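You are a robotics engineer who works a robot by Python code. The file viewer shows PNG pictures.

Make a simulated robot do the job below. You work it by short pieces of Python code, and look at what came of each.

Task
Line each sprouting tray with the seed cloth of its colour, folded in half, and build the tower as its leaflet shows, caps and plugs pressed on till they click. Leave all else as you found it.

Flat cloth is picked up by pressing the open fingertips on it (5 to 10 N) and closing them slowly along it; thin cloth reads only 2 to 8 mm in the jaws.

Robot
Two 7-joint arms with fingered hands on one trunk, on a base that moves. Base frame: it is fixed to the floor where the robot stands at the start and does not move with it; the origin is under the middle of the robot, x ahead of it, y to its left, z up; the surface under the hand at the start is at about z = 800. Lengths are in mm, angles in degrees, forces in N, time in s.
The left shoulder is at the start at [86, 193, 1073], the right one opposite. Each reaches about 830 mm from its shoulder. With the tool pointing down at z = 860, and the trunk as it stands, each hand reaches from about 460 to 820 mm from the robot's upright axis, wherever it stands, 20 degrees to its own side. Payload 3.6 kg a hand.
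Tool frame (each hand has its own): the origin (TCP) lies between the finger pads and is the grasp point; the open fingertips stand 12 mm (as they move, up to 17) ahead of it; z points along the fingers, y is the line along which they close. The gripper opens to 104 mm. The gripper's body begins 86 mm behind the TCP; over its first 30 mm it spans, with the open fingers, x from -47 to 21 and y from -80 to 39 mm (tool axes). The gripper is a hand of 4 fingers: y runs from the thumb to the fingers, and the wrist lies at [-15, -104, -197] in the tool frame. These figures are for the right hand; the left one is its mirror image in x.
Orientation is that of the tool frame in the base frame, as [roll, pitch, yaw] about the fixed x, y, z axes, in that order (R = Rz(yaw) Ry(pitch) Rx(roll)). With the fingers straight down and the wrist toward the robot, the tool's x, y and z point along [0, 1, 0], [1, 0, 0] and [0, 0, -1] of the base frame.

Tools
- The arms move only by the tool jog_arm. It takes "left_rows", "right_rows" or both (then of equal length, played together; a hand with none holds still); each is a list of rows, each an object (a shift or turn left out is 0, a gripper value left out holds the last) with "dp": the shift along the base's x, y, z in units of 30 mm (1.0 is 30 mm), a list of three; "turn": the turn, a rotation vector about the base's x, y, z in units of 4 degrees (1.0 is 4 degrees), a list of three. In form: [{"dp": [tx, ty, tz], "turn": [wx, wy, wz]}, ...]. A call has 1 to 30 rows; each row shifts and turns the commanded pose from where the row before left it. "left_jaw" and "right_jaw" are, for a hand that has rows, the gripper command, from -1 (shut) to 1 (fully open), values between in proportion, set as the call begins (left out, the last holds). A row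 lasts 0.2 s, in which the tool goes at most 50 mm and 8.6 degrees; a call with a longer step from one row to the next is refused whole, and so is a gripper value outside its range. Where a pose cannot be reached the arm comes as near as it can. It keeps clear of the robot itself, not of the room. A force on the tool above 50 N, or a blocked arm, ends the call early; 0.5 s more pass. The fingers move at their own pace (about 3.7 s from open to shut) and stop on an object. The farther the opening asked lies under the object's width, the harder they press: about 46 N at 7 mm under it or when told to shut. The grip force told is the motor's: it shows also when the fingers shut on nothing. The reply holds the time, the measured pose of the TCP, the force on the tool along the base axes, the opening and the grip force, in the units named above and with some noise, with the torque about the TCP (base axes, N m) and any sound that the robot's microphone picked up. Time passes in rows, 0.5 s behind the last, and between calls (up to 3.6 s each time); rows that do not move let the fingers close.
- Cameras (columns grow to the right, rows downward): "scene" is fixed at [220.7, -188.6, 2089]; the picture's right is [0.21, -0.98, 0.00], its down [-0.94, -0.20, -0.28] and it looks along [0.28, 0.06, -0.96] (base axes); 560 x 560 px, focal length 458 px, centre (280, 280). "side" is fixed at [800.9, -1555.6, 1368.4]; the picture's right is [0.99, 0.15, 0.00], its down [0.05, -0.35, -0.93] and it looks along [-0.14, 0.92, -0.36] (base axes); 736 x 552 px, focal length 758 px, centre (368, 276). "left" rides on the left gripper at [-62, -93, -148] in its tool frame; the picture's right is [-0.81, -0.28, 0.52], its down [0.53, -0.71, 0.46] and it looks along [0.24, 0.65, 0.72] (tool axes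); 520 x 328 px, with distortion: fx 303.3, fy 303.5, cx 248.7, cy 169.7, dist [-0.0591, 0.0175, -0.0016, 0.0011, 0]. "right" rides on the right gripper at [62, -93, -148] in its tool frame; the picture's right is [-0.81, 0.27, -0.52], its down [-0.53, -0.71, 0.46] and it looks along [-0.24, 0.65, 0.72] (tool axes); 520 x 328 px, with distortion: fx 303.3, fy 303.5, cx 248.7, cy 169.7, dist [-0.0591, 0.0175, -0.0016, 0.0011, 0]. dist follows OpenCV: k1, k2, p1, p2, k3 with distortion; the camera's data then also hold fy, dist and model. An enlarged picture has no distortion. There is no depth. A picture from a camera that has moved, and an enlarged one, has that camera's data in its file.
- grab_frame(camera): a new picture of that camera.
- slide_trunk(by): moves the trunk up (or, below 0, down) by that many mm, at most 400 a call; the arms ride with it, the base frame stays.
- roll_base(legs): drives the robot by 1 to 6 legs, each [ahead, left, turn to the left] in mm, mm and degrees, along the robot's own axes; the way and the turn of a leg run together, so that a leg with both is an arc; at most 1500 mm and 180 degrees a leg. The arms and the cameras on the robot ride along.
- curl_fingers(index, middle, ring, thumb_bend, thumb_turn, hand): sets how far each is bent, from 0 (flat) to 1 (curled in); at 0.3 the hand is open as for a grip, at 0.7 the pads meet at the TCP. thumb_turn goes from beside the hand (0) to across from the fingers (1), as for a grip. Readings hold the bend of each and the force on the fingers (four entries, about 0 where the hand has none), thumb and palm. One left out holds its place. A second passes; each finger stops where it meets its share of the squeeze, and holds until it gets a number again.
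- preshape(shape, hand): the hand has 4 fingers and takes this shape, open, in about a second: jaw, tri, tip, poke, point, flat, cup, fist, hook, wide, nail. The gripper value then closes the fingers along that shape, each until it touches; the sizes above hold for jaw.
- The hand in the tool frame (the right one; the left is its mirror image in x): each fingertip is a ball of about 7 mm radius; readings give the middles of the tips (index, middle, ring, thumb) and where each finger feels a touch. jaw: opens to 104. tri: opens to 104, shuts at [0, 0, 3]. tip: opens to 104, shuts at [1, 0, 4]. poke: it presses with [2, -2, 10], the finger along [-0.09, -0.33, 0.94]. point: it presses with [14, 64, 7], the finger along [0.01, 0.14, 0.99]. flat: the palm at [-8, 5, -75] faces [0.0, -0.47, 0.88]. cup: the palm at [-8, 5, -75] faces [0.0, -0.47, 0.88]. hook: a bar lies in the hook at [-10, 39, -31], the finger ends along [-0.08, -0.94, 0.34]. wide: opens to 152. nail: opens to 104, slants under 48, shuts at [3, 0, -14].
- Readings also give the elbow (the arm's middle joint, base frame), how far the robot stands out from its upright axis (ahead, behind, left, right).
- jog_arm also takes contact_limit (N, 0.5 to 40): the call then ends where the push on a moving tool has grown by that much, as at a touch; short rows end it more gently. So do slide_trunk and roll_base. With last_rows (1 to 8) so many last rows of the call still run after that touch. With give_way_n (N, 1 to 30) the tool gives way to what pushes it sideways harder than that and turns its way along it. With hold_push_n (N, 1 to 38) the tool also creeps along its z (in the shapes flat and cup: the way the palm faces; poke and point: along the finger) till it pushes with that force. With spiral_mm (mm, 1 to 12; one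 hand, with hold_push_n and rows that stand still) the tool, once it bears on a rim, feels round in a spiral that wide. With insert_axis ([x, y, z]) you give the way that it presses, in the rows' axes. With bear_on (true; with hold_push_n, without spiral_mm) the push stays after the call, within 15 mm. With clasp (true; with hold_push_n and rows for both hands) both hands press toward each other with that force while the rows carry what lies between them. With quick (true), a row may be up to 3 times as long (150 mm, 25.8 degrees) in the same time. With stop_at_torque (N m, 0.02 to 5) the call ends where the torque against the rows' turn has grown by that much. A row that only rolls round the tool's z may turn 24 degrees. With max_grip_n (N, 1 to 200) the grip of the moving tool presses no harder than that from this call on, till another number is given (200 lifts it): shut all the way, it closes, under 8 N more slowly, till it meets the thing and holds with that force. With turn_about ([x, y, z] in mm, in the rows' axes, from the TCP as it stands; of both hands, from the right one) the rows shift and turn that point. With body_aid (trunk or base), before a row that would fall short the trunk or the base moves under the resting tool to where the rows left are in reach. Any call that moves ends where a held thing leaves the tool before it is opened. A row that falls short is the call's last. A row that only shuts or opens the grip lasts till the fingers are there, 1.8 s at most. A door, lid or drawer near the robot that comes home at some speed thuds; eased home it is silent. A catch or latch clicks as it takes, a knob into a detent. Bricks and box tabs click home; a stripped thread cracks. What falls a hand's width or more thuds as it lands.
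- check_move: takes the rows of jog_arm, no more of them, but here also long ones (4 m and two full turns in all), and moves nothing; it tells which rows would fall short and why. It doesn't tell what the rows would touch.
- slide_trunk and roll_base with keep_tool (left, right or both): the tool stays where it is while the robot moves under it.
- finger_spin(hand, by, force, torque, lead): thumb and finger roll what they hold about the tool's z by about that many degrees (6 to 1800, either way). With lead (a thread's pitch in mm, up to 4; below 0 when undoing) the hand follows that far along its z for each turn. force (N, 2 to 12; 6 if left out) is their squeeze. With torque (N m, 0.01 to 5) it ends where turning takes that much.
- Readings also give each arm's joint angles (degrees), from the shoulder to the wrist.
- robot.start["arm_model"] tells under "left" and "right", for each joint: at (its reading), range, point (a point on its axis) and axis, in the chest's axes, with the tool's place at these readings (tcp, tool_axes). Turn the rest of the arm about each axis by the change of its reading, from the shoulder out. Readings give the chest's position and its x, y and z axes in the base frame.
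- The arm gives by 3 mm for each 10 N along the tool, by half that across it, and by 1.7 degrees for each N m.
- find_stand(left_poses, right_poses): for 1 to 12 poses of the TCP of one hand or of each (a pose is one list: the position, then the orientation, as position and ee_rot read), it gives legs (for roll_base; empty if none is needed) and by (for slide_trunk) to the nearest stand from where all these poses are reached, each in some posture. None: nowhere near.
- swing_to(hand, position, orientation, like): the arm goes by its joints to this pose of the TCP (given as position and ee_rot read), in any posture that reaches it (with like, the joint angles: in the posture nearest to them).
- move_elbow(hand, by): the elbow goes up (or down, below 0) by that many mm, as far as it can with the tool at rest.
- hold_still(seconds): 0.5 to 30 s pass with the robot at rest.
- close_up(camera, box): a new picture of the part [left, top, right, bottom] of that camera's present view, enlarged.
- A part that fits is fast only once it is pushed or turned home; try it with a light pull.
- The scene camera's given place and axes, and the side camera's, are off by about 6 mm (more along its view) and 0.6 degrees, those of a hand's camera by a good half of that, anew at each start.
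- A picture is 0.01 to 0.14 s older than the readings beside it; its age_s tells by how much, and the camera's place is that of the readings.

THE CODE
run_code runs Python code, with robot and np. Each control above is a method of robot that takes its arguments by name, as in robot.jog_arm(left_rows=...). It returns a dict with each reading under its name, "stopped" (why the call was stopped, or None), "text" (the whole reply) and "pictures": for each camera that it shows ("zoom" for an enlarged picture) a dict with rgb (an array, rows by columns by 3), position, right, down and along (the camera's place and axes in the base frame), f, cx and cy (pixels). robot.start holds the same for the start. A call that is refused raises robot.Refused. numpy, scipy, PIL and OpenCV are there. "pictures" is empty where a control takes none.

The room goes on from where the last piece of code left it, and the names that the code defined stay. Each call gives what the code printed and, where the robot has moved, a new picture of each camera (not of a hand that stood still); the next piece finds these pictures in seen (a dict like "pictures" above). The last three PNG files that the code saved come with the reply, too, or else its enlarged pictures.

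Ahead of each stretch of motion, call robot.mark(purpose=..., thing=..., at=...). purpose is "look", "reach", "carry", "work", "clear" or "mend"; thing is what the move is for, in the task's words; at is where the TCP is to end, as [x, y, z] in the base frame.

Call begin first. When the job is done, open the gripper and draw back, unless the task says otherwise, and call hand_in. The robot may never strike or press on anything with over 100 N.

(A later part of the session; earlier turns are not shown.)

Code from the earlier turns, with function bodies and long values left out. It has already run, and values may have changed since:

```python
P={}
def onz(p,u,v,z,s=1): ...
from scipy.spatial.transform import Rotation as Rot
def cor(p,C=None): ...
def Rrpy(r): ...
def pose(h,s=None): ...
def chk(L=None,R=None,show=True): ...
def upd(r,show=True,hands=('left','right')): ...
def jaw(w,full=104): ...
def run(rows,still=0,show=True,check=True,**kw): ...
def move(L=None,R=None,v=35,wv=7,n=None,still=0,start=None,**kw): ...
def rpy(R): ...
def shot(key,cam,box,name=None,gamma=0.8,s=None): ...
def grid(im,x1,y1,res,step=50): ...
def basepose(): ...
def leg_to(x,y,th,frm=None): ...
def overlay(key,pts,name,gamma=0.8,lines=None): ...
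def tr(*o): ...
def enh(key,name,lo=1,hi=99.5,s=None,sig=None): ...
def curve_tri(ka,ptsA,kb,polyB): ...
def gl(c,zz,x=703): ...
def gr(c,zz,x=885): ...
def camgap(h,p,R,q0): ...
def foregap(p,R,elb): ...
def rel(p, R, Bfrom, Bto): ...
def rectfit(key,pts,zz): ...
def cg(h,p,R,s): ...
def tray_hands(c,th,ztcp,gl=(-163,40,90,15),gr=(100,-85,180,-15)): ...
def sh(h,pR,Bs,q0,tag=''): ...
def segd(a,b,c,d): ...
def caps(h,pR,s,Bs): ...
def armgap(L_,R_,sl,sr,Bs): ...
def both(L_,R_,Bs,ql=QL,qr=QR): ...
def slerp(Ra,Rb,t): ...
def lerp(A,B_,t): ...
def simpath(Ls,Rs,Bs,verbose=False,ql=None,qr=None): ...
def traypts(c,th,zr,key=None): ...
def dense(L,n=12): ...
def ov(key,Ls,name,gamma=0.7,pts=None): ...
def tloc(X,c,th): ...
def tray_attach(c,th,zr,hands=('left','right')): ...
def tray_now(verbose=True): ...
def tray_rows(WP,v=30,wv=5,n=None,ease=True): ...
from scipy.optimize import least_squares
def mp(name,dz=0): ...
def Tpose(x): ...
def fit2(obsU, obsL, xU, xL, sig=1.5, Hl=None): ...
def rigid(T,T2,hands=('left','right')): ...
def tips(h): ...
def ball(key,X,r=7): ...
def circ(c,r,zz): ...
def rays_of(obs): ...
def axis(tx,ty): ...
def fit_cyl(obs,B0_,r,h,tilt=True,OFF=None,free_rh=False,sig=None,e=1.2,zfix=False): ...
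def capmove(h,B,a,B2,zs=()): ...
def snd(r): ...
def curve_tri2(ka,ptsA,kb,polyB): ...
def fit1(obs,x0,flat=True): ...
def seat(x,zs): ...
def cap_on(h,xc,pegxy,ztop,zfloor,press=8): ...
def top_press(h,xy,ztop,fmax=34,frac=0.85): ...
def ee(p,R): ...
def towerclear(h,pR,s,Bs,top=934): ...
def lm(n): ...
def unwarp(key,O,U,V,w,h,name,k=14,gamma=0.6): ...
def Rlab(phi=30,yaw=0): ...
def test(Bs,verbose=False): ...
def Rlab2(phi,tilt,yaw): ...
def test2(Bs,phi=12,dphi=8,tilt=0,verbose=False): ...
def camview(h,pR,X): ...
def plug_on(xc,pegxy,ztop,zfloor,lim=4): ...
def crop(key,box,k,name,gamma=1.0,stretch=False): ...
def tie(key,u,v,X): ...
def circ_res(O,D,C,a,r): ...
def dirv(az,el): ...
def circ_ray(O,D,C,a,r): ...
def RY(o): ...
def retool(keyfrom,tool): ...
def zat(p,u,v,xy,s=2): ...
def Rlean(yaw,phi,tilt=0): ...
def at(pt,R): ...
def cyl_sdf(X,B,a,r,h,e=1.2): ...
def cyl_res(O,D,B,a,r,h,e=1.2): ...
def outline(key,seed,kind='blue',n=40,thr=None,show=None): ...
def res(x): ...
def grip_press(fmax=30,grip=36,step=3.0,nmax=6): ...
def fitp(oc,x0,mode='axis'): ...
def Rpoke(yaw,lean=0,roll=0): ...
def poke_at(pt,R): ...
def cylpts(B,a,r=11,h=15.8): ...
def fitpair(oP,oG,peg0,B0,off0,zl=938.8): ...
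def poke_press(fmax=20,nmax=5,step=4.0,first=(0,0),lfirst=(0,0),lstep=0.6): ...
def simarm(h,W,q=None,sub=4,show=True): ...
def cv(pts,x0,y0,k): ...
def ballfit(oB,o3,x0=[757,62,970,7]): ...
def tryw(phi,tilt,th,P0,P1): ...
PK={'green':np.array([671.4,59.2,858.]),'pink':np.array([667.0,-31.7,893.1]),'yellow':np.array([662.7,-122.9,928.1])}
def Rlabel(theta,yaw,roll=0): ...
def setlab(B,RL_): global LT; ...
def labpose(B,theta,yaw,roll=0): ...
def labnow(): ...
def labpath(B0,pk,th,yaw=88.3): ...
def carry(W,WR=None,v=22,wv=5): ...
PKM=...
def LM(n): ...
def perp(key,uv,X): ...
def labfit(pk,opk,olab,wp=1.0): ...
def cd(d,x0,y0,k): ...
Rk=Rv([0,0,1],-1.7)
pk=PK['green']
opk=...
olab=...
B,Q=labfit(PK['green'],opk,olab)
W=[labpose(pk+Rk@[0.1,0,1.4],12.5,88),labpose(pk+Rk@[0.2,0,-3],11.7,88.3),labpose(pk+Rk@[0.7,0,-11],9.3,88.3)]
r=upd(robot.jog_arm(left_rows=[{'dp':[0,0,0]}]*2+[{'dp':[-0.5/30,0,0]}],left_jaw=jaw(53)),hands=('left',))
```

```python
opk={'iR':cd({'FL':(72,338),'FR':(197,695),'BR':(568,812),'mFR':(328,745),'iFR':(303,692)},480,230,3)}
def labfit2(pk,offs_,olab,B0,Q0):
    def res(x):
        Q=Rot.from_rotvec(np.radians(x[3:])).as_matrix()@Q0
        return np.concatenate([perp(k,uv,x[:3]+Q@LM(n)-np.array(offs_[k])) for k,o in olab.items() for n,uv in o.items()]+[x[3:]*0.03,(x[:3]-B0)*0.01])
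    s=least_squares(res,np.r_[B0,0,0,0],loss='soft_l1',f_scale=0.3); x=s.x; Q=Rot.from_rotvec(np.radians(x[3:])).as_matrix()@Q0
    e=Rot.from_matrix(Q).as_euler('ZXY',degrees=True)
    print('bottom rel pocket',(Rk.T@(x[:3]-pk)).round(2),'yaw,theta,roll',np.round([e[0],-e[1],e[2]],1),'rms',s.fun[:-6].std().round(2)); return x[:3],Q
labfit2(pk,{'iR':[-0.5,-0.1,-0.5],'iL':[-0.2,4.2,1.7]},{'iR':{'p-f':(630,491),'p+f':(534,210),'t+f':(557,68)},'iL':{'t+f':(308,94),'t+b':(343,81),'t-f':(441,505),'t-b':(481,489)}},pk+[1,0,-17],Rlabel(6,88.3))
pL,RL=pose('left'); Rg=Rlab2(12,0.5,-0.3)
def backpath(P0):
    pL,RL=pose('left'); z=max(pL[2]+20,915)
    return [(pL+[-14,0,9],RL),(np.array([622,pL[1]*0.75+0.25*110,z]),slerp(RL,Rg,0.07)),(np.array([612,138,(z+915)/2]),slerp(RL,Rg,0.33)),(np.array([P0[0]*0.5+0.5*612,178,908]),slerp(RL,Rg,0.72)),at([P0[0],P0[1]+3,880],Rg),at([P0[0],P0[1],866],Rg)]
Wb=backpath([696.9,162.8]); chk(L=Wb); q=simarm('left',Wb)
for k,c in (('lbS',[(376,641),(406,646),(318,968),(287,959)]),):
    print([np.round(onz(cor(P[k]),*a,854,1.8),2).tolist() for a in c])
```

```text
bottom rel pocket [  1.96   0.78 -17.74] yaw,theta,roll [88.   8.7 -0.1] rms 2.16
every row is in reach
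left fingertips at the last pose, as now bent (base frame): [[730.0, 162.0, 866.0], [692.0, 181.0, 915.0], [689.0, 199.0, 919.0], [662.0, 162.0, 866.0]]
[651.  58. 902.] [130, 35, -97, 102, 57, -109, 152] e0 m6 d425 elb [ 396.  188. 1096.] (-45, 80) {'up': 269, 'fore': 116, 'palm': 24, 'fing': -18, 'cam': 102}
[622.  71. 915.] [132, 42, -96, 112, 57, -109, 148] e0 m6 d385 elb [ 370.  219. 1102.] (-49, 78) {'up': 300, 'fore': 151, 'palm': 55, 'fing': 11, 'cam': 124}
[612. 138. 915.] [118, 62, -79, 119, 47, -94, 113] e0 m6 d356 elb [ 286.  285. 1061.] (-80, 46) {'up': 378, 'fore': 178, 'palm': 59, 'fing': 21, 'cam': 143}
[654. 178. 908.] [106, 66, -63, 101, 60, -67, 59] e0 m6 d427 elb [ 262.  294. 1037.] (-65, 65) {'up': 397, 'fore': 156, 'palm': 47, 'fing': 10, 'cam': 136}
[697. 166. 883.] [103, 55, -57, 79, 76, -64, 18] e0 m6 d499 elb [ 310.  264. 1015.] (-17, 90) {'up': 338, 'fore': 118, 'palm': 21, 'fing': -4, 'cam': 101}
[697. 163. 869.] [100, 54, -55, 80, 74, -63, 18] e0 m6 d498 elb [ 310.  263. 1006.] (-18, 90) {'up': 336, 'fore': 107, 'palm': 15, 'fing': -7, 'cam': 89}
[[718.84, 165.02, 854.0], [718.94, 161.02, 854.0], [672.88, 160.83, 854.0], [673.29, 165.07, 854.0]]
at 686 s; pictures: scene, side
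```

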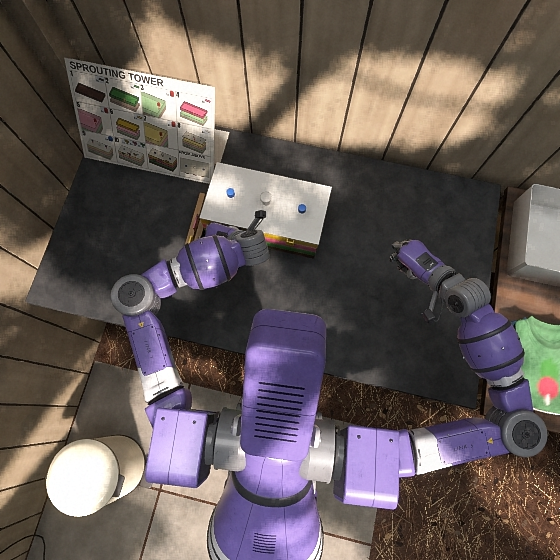

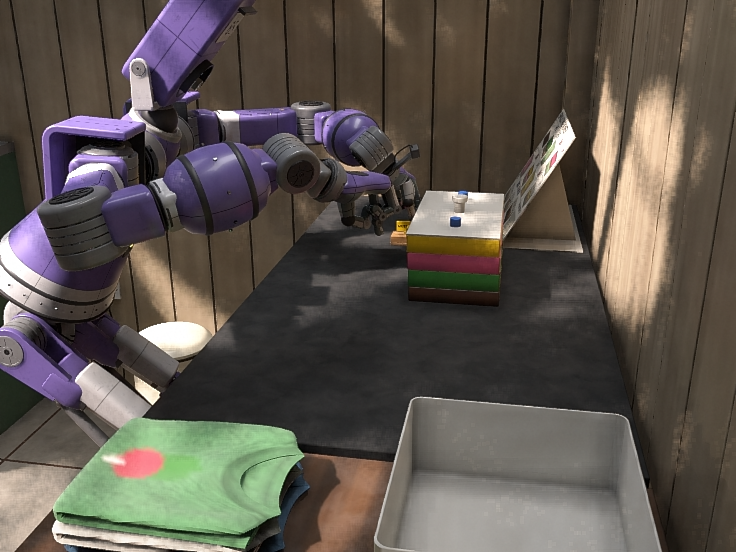

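```python
Wb=backpath([698.0,162.8])
robot.mark(purpose='reach',thing='pink RADISH label',at=at([698,162.8,848.8],Rg)[0].round(1).tolist())
r=move(L=Wb,v=26,wv=6.5); snd(r)
shot('iR','right',[45,30,95,75],'c.png',0.5)
shot('lbS','scene',[175,200,220,245],'a.png',0.7)
shot('lbL','left',[215,170,315,320],'b.png',0.7)
print(tips('left'))
```

```text
left [697.5 163.4 869.7] [179.3  12.2  89.9] F [1.2 0.3 0.5] T [-0.01, 0.19, -0.08] w 53.1 g 0.1 ff [0.1, 0.0, 0.0, 0.0, 0.1, 0.0] q [122, 58, -91, 80, 89, -48, 20] elb [306.0, 271.0, 1071.0]
t 690.6 base [73.0, -192.7, 5.4] chest [141.9, -188.9, 1088.6] stopped None
  >> left joints allow a turn about the tool's z of [60.0, -120.0]
  >> stops so far 2
[]
[array([730.05, 163.08, 865.66]), array([692.84, 181.3 , 915.09]), array([689.57, 199.54, 919.91]), array([661.54, 162.2 , 866.25])]
at 691 s; pictures: scene, left, side, c.png, a.png, b.png
```

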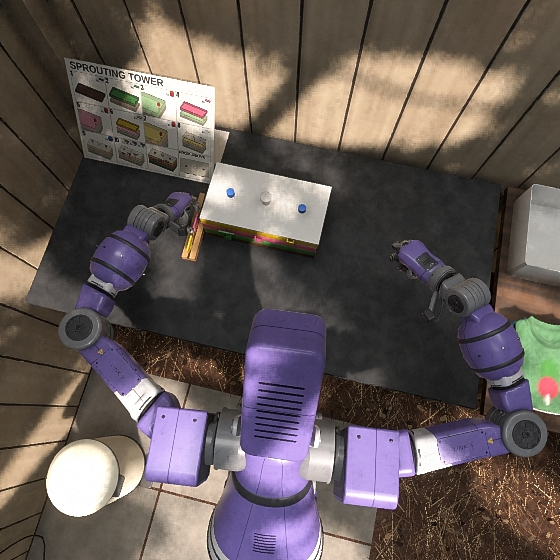

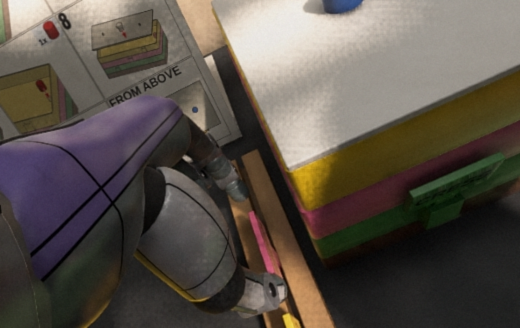

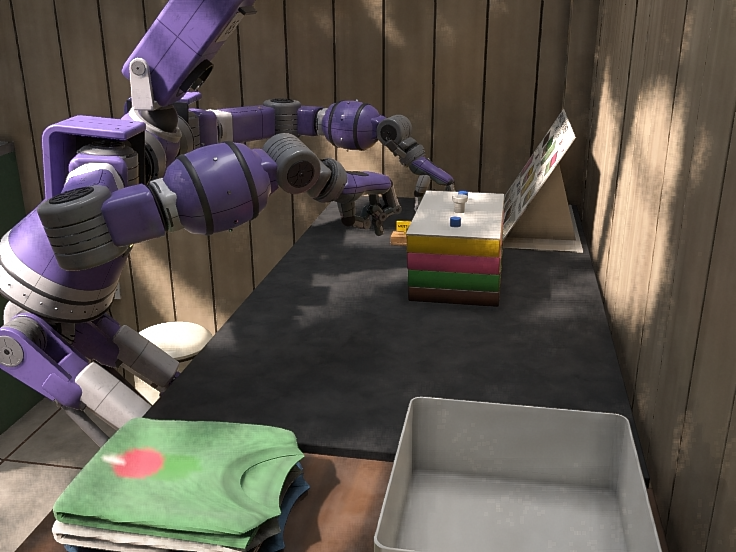

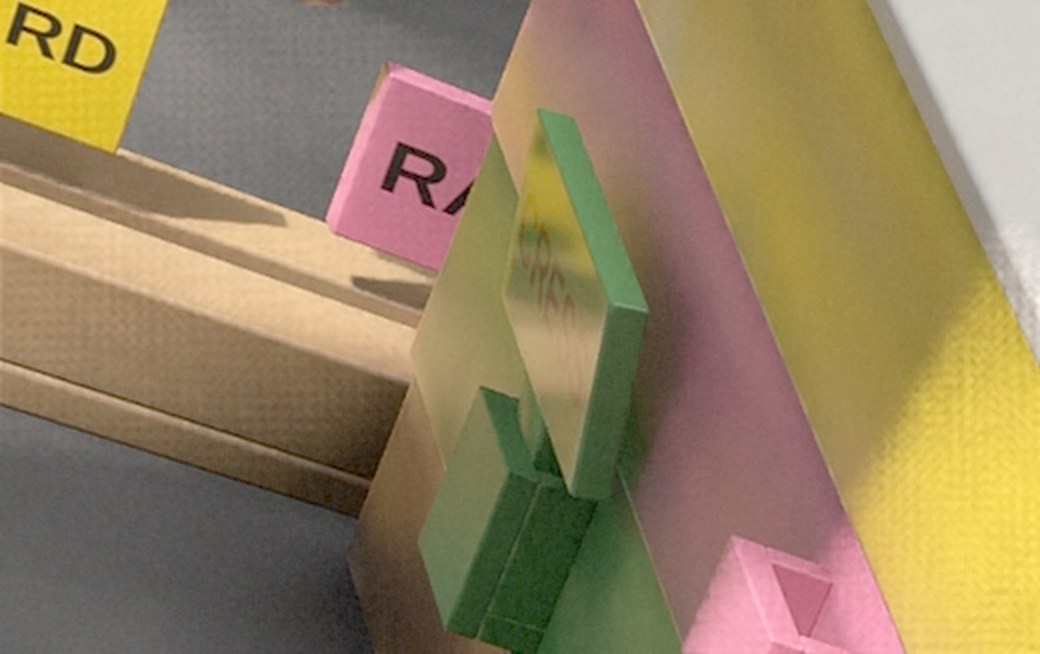

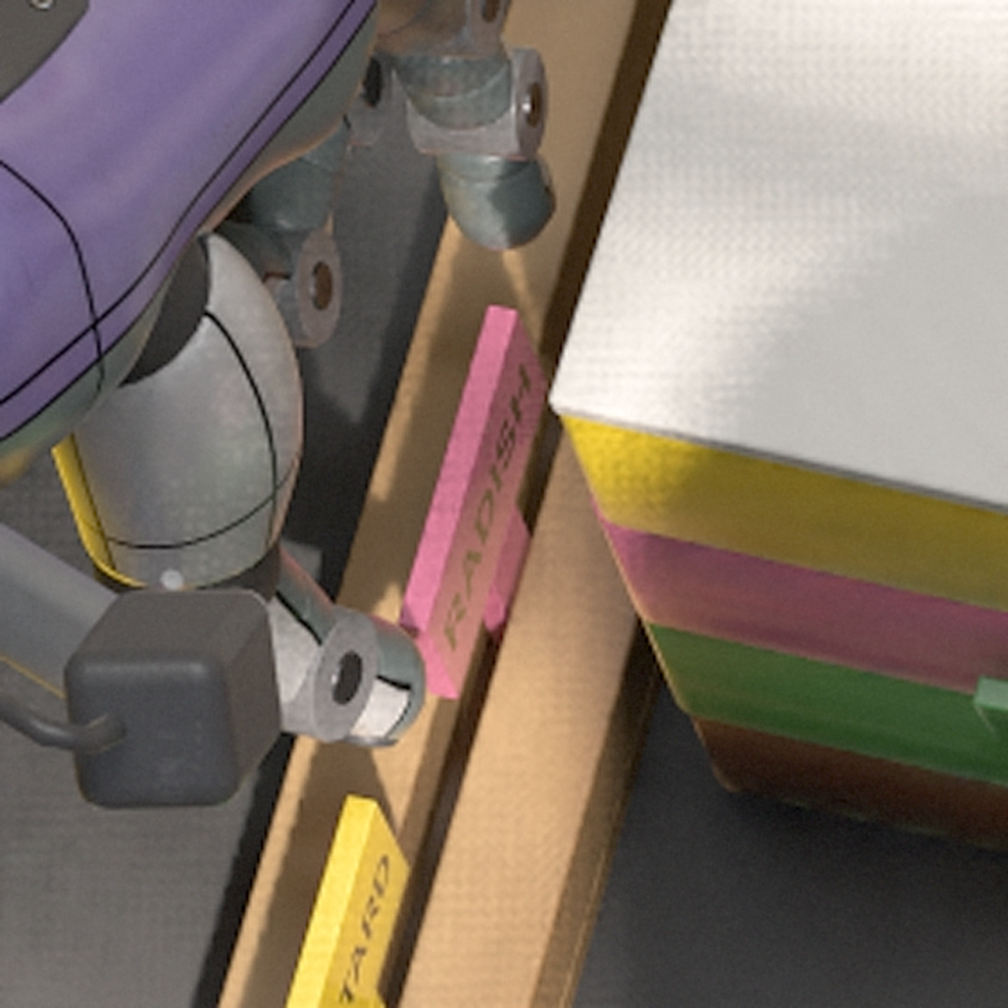

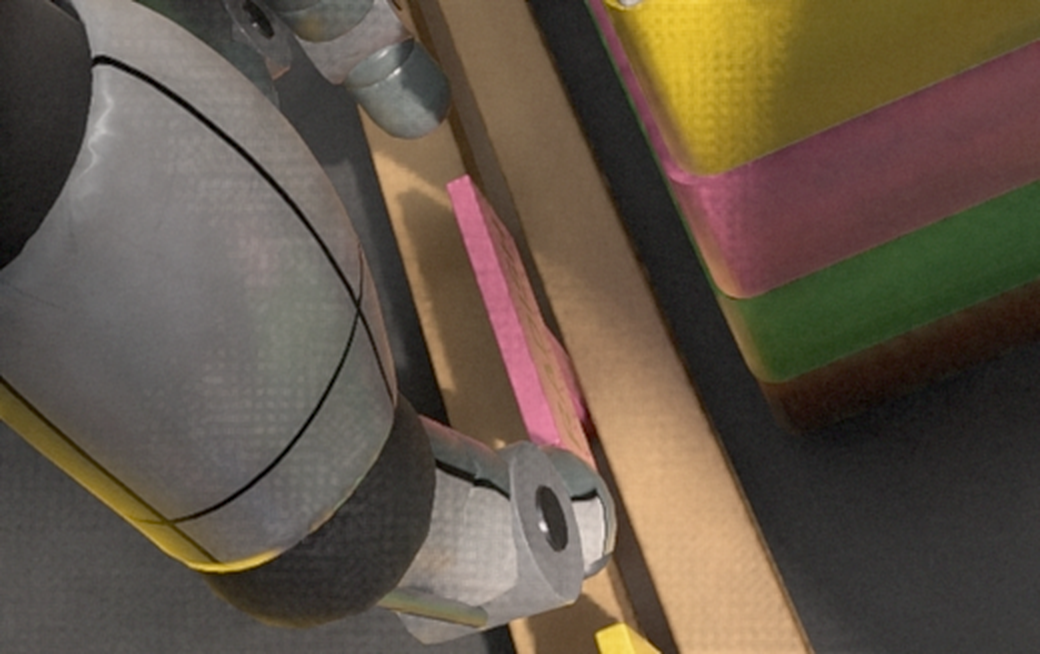

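```python
def tipcheck(cS,cL,balls,z):
    qS,qL=cor(P['lbS']),cor(P['lbL'])
    print('label scene',[np.round(onz(qS,*a,854,1.8),1)[:2].tolist() for a in cS]); print('label left',[np.round(onz(qL,*a,854,2),1)[:2].tolist() for a in cL])
    for nm,pS,pL_ in balls:
        for k,pts in (('lbS',pS),('lbL',pL_)):
            O,D,C=rays_of({k:pts})
            def rb(x):
                w=np.r_[x,z]-O; return np.linalg.norm(w-(w*D).sum(1)[:,None]*D,axis=1)-7.45
            s=least_squares(rb,tips('left')[0 if nm=='index' else 3][:2]); print(nm,k,s.x.round(2),s.fun.round(2))
tipcheck([(488,305),(517,310),(429,633),(399,625)],[(446,183),(467,174),(561,440),(531,441)],
 (('index',[(555,200),(546,228),(505,251),(466,235)],[(453,94),(447,117),(400,138),(380,124)]),('thumb',[(427,680),(420,650),(419,713),(398,737)],[(615,512),(609,487),(612,547),(598,570)])),866)
labfit2(PK['green'],{'iR':[-0.5,-0.1,-0.5]},{'iR':{'t+f':(536,109),'t+b':(571,115),'t-f':(608,303),'t-b':(648,311),'p-f':(569,494),'p+f':(503,298)}},PK['green']+[1,0,-18],Rlabel(6,88.3))
```

```text
label scene [[718.9, 165.0], [718.9, 161.2], [672.7, 160.9], [673.0, 165.0]]
label left [[718.8, 164.5], [718.7, 160.7], [672.5, 160.9], [674.1, 164.9]]
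index lbS [729.82 164.22] [-0.27  0.07  0.25 -0.32]
index lbL [729.91 163.23] [-0.28  0.09  0.3  -0.41]
thumb lbS [660.13 163.31] [-0.17  0.25 -0.18  0.25]
thumb lbL [658.82 162.84] [-0.16  0.16 -0.04  0.1 ]
bottom rel pocket [  3.96   5.94 -20.3 ] yaw,theta,roll [88.1  9.2  0.1] rms 0.11
at 691 s; pictures: none, as the robot has not moved
```

```python
p,R=pose('left')
W=[(p+[1.0,-0.2,-5],R),(p+[1.1,-0.2,-17.4],R)]
r=move(L=W,v=5,contact_limit=4); snd(r)
if not r['stopped']:
    r=upd(robot.jog_arm(left_rows=[{'dp':[0,0,0]}]*3,left_jaw=jaw(30),max_grip_n=7),hands=('left',)); snd(r); print(tips('left'))
shot('lbS','scene',[175,200,220,245],'a.png',0.7)
shot('lbL','left',[215,170,315,320],'b.png',0.7)
```

```text
left [698.8 162.6 852.4] [179.3  12.2  89.9] F [ 0.9 -0.1  0.2] T [0.03, 0.14, -0.03] w 53.1 g 0.1 ff [0.0, 0.1, 0.1, 0.1, 0.0, 0.1] q [122, 58, -94, 79, 89, -45, 20] elb [308.0, 270.0, 1068.0]
t 692.1 base [73.0, -192.7, 5.4] chest [142.2, -188.9, 1087.4] stopped None
  >> left joints allow a turn about the tool's z of [60.0, -110.0]
  >> stops so far 2
[]
left [698.9 162.6 852.6] [179.2  12.2  89.9] F [ 0.8 -0.1  0.3] T [0.03, 0.14, -0.03] w 41.6 g 6.8 ff [5.8, 0.0, 0.0, 0.0, 5.8, 0.1] q [122, 58, -94, 79, 89, -45, 20] elb [308.0, 270.0, 1068.0]
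t 693.6 base [73.0, -192.7, 5.4] chest [142.2, -188.9, 1087.4] stopped None
  >> left_mean force [0.86, -0.11, 0.22]
  >> left_touch [[0.2, 23.4, 4.4], None, None, [0.0, -23.8, 2.7]]
  >> right_mean force [0.78, -1.68, -1.11]
  >> left joints allow a turn about the tool's z of [60.0, -110.0]
  >> stops so far 2
[]
[array([726.26, 161.98, 848.51]), array([693.54, 182.26, 906.6 ]), array([692.17, 200.01, 910.11]), array([669.94, 162.03, 849.25])]
at 694 s; pictures: scene, left, side, a.png, b.png
```

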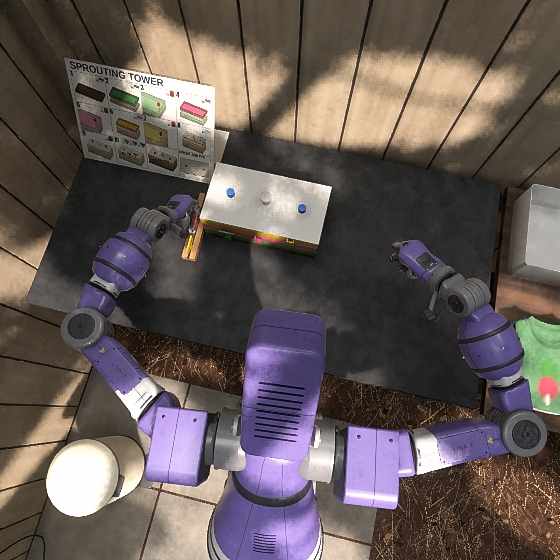

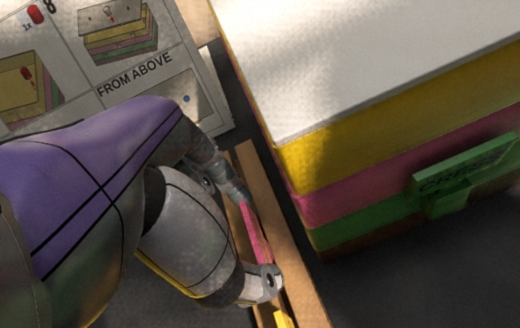

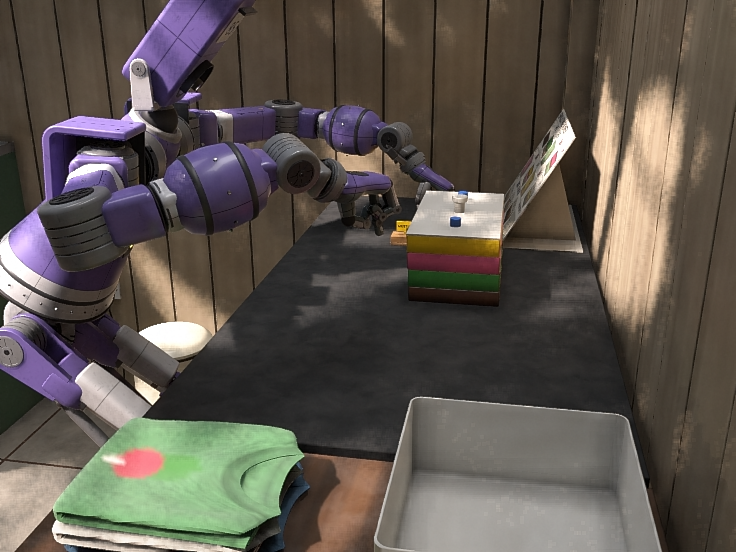

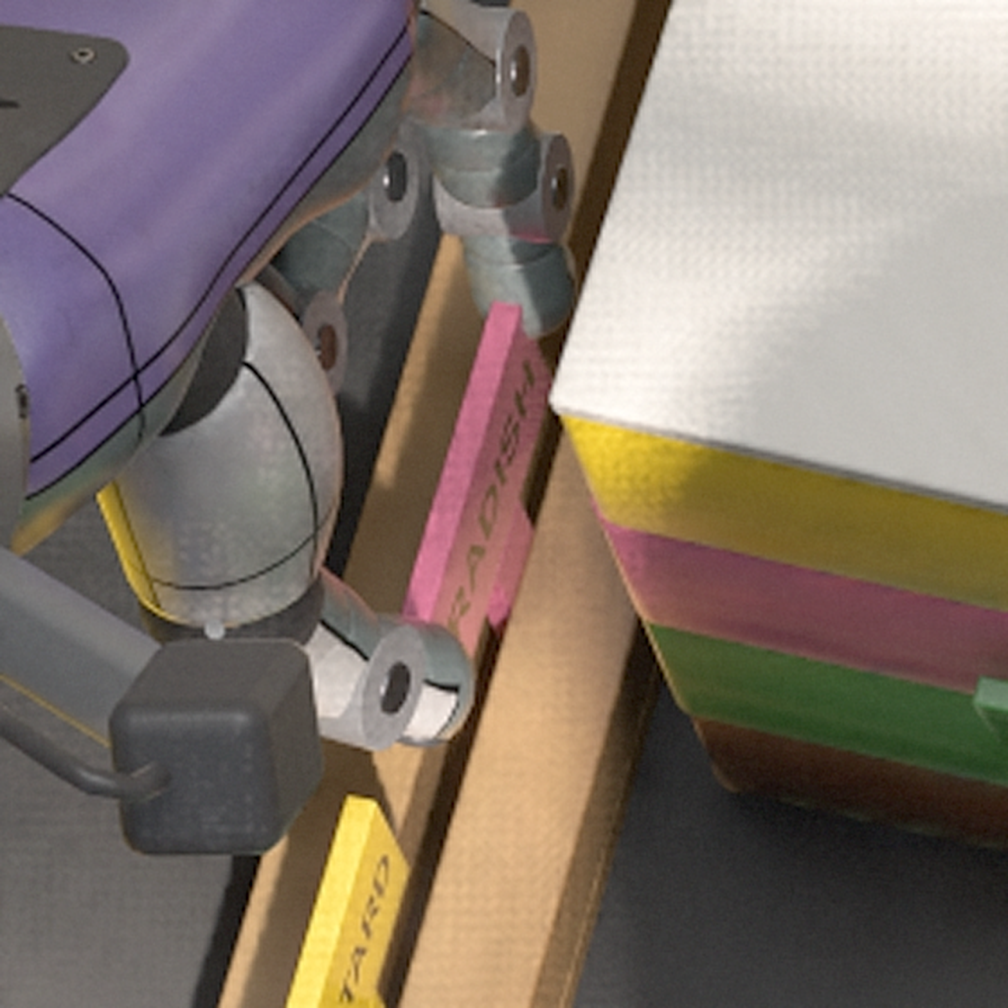

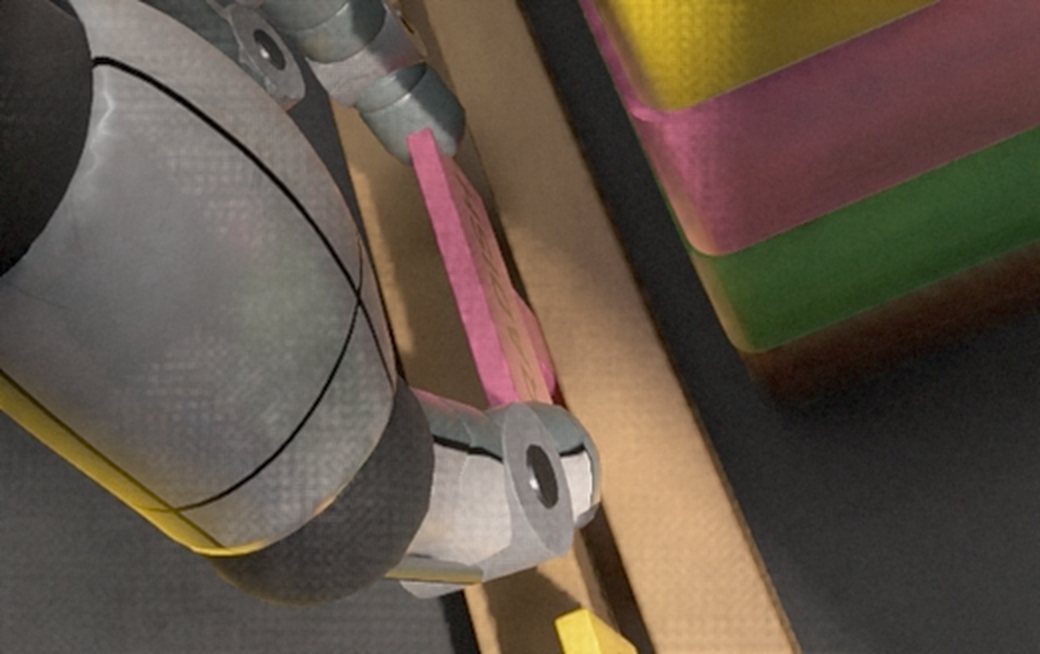

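```python
setlab([698.1,162.0,805.7],Rlabel(0,-0.2))
pk=PK['pink']
def labpath2(B0,pk,th,yaw=88.3):
    x0,y0=B0[:2]; zt=pk[2]+12
    return [labpose([x0,y0,826],0,-0.2),labpose([x0-3,y0+8,864],0,0),
       labpose([min(x0-10,650),176,890],th*0.3,24),labpose([618,115,zt],th*0.7,60),labpose([628,pk[1]+28,zt],th,84),labpose(pk+[-10,-1.3,6],th,yaw)]
W=labpath2([698.1,162],pk,11); chk(L=W); q=simarm('left',W)
print(camview('right',pose('right'),[pk,pk+[-10,0,55]]))
robot.mark(purpose='carry',thing='pink RADISH label',at=W[-1][0].round(1).tolist())
r=carry(W,None,v=26,wv=6); snd(r)
print(labnow()[0]-pk)
shot('iR','right',[58,45,113,95],'a.png',0.8)
shot('iL','left',[225,190,325,290],'b.png',0.8)
```

```text
every row is in reach
left fingertips at the last pose, as now bent (base frame): [[650.0, -5.0, 941.0], [618.0, -36.0, 994.0], [599.0, -37.0, 994.0], [648.0, -61.0, 941.0]]
[699. 163. 873.] [103, 55, -58, 80, 76, -62, 19] e0 m53 d498 elb [ 310.  264. 1013.] (-19, 90) {'up': 338, 'fore': 108, 'palm': 15, 'fing': -7, 'cam': 91}
[696. 171. 911.] [105, 55, -55, 79, 76, -67, 18] e0 m48 d499 elb [ 312.  265. 1024.] (-15, 91) {'up': 339, 'fore': 142, 'palm': 38, 'fing': 1, 'cam': 125}
[649. 179. 937.] [107, 66, -58, 100, 65, -72, 56] e0 m43 d431 elb [ 263.  294. 1042.] (-60, 70) {'up': 397, 'fore': 182, 'palm': 67, 'fing': 13, 'cam': 163}
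[612. 119. 951.] [123, 60, -77, 118, 53, -98, 114] e0 m17 d358 elb [ 299.  278. 1075.] (-76, 52) {'up': 369, 'fore': 204, 'palm': 78, 'fing': 22, 'cam': 176}
[619.  -2. 951.] [141, 30, -100, 109, 68, -110, 159] e0 m5 d395 elb [ 400.  165. 1150.] (-36, 85) {'up': 292, 'fore': 181, 'palm': 80, 'fing': 16, 'cam': 161}
[647. -32. 945.] [141, 21, -103, 98, 71, -109, 162] e0 m5 d440 elb [ 422.  119. 1155.] (-35, 85) {'up': 278, 'fore': 155, 'palm': 56, 'fing': -14, 'cam': 147}
(array([ 495.4 , -454.4 , 1098.25]), array([[82.62, 72.05],
       [90.41, 34.19]]))
26
left [647.2 -32.  945. ] [179.3  23.1 178.5] F [ 1.1 -0.1  0.3] T [-0.01, 0.16, 0.09] w 41.4 g 7.4 ff [5.8, 0.0, 0.1, 0.0, 5.8, 0.0] q [143, 21, -106, 98, 73, -107, 162] elb [420.0, 116.0, 1166.0]
t 699.4 base [73.0, -192.7, 5.4] chest [142.0, -188.9, 1088.5] stopped None
  >> left_touch [[0.3, 23.6, 4.5], None, None, [0.8, -22.8, 3.1]]
  >> left joints allow a turn about the tool's z of [130.0, -10.0]
  >> stops so far 2
[]
[-10.37  -1.43   5.96]
at 699 s; pictures: scene, left, side, a.png, b.png
```

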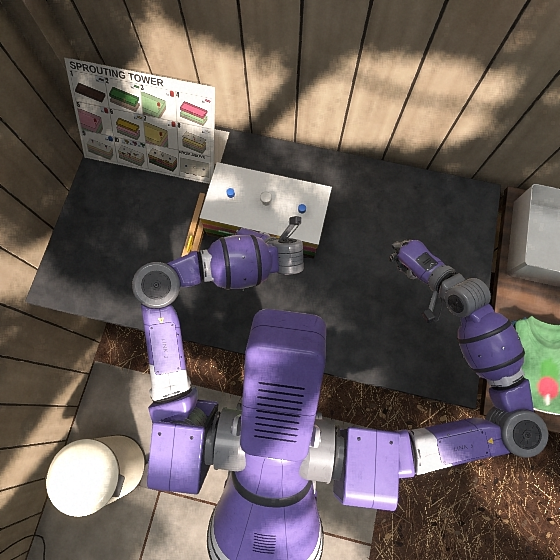

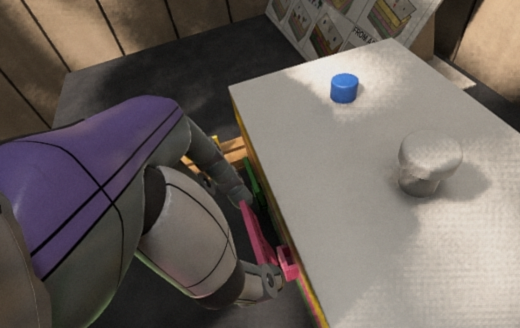

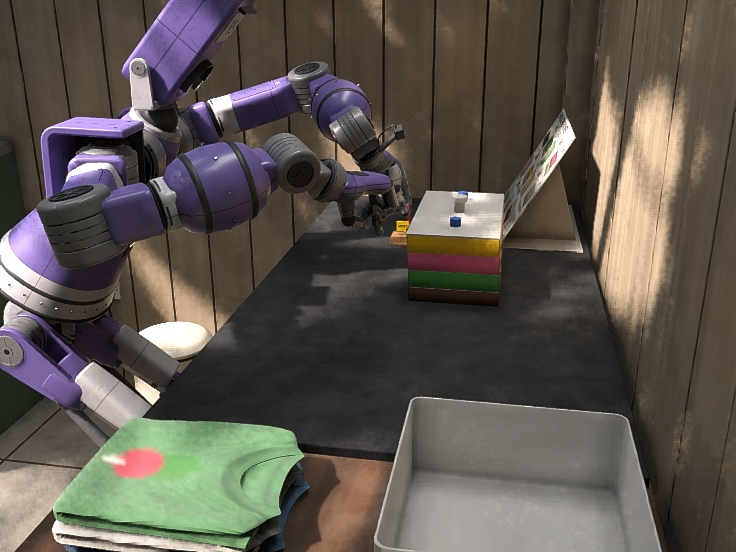

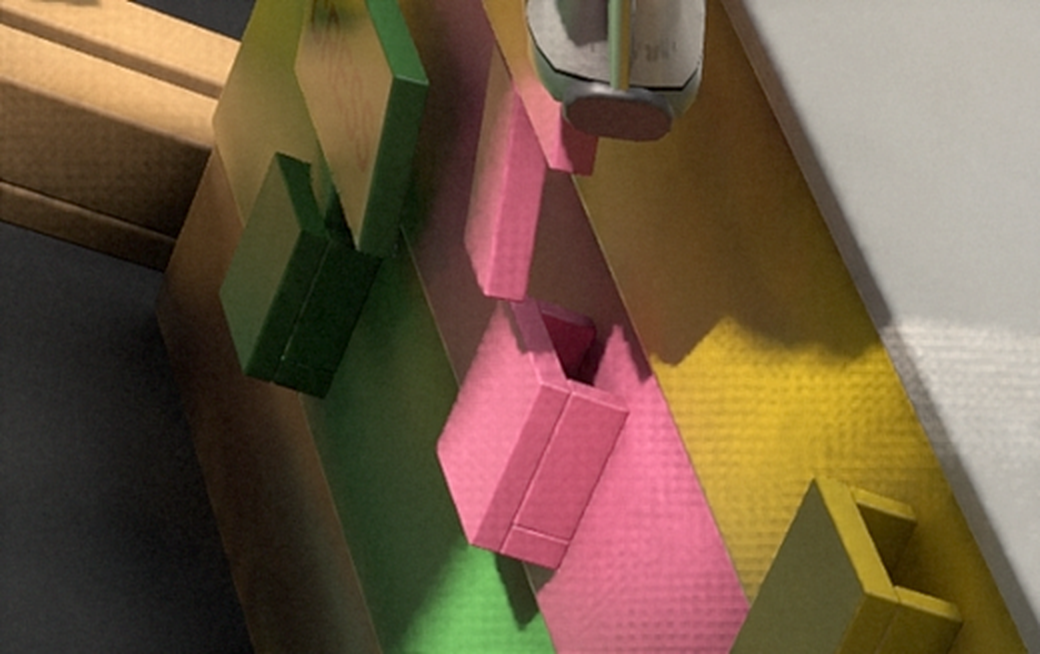

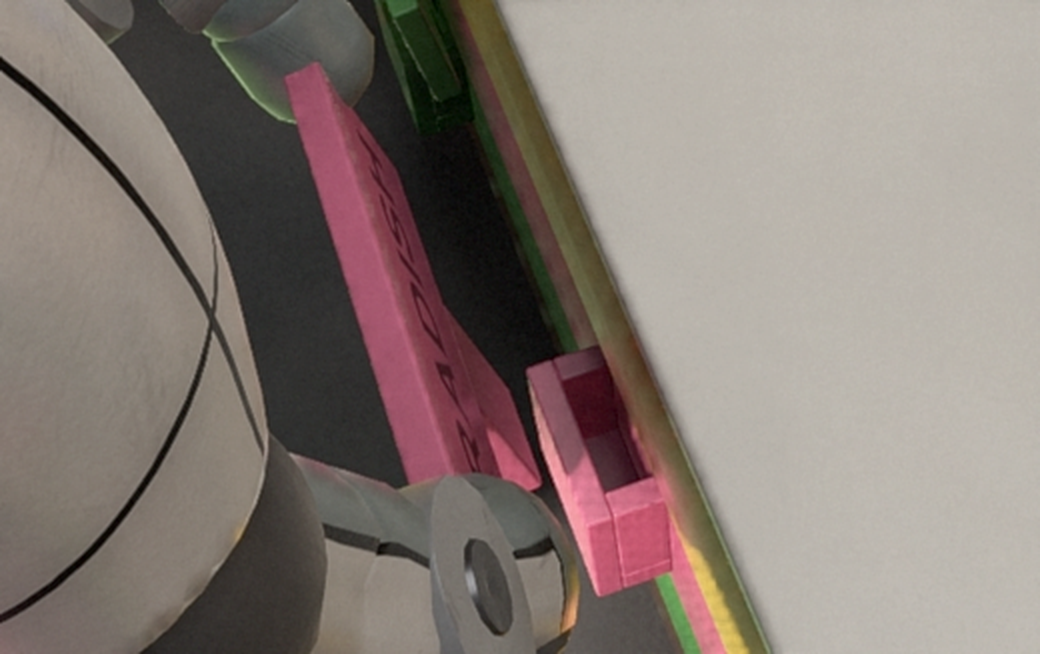

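```python
crop('iR',(410,130,670,590),2,'a.png',0.9,True)
crop('iL',(420,280,740,620),3,'b.png',0.8,True)
```

```text
at 699 s; pictures: a.png, b.png
```

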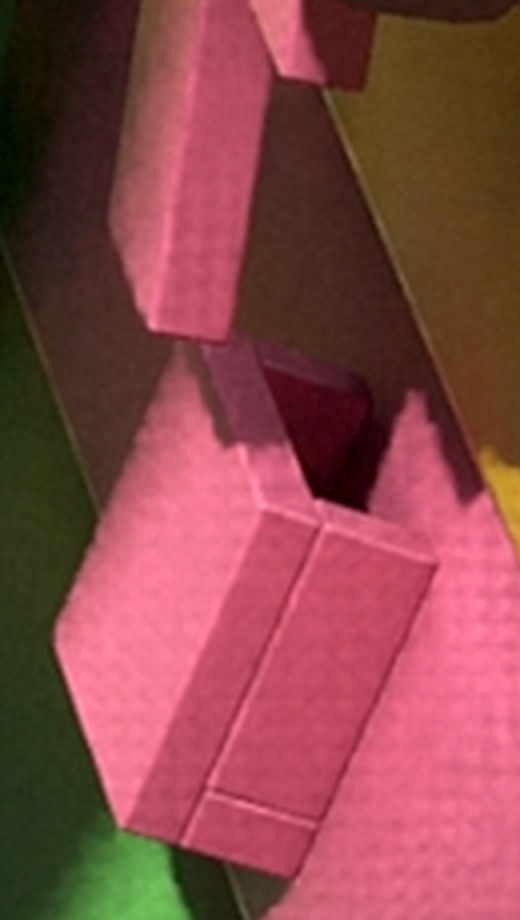

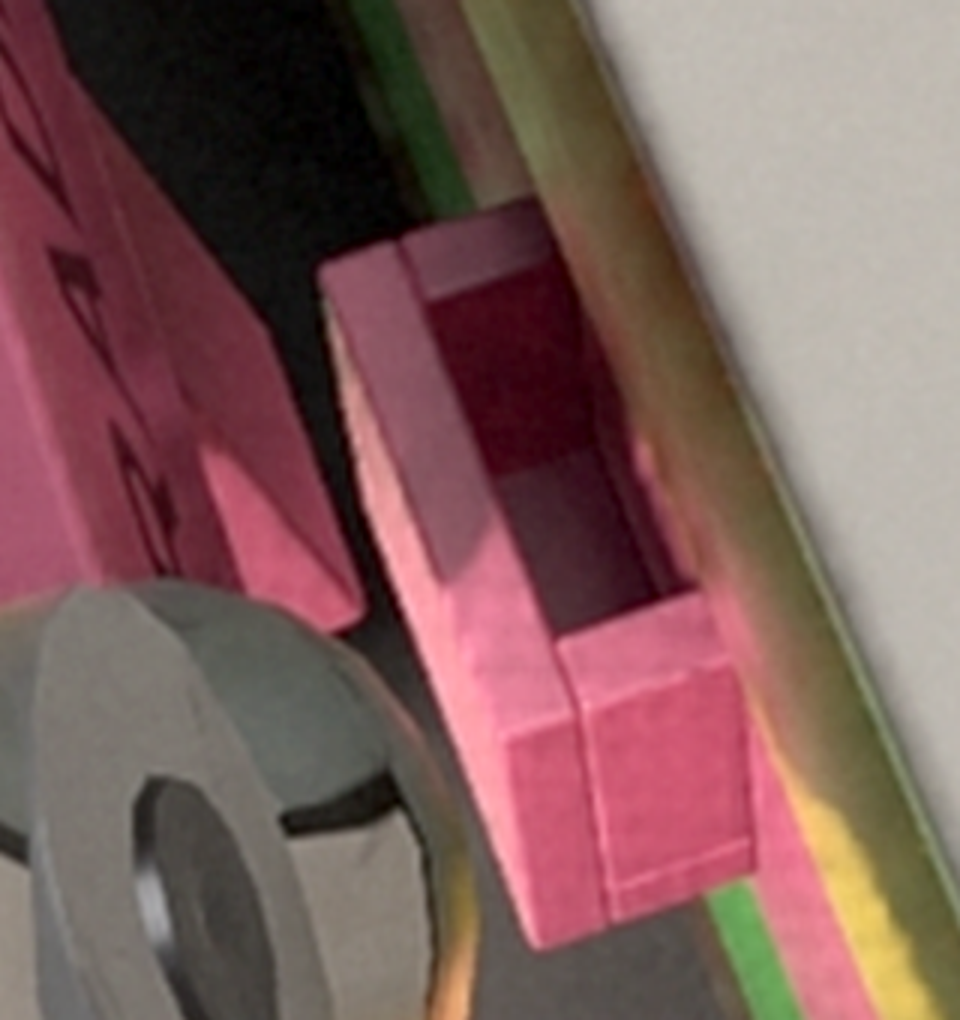

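```python
opk={'iR':cd({'FR':(261,506),'BR':(440,565),'BL':(360,372),'FRb':(119,828),'FLb':(53,643),'BRb':(296,880),'iFR':(315,499)},410,130,2),
'iL':cd({'FL':(317,268),'FR':(503,738),'FRb':(535,953),'iFL':(427,303),'iFR':(555,638),'mFL':(400,237),'BRb':(757,873)},420,280,3)}
olab={'iR':cd({'s-f':(151,330),'s-b':(231,343),'s+f':(108,222),'p-f':(281,76),'p-b':(364,92)},410,130,2),
'iL':{**cd({'s-b':(367,614),'s+b':(267,327),'j+b':(72,72)},420,280,3),'t+f':(285,76),'t+b':(319,61)}}
B,Q=labfit(pk,opk,olab)
```

```text
iR off [-0.4 -0.  -0.3] spread 0.15
iL off [-0.3  4.1  1.6] spread 0.19
bottom [655.64 -32.01 899.57] rel pocket [-11.35  -0.65   6.47] yaw,theta,roll [87.4 11.3  0.8] vs model [-1.   1.1  0.5] [-0.8 -0.4 -1.1]
res {'iR:s-f': 0.1, 'iR:s-b': 0.17, 'iR:s+f': 0.13, 'iR:p-f': 0.11, 'iR:p-b': 0.08, 'iL:s-b': 0.03, 'iL:s+b': 0.08, 'iL:j+b': 0.27, 'iL:t+f': 0.17, 'iL:t+b': 0.14}
at 699 s; pictures: none, as the robot has not moved
```

```python
setlab(B,Q)
W=[labpose(pk+Rk@[-5,0,4.2],11.3,88),labpose(pk+Rk@[0.2,0,2.5],11.3,88.3,0.3)]
robot.mark(purpose='carry',thing='pink RADISH label',at=W[-1][0].round(1).tolist())
r=move(L=W,v=4,wv=1.5,contact_limit=3); snd(r); print(labnow()[0]-pk)
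shot('iR','right',[66,52,106,88],'c.png',0.9)
shot('iL','left',[240,215,310,285],'d.png',0.8)
crop('iR',(420,130,740,500),3,'a.png',0.9,True)
crop('iL',(400,180,680,640),2,'b.png',0.8,True)
```

```text
left [658.9 -31.9 941.2] [178.8  22.9 179.3] F [ 1.2 -0.3  0.2] T [0.02, 0.16, 0.11] w 41.4 g 6.5 ff [5.7, 0.0, 0.1, 0.0, 5.8, 0.0] q [142, 20, -106, 94, 72, -106, 161] elb [425.0, 108.0, 1162.0]
t 701.0 base [73.0, -192.7, 5.4] chest [141.9, -188.9, 1088.5] stopped None
  >> left_touch [[0.2, 23.2, 4.4], None, None, [0.2, -23.3, 2.9]]
  >> left joints allow a turn about the tool's z of [130.0, -20.0]
  >> stops so far 2
[]
[0.18 0.3  2.64]
at 701 s; pictures: scene, left, side, d.png, a.png, b.png
```

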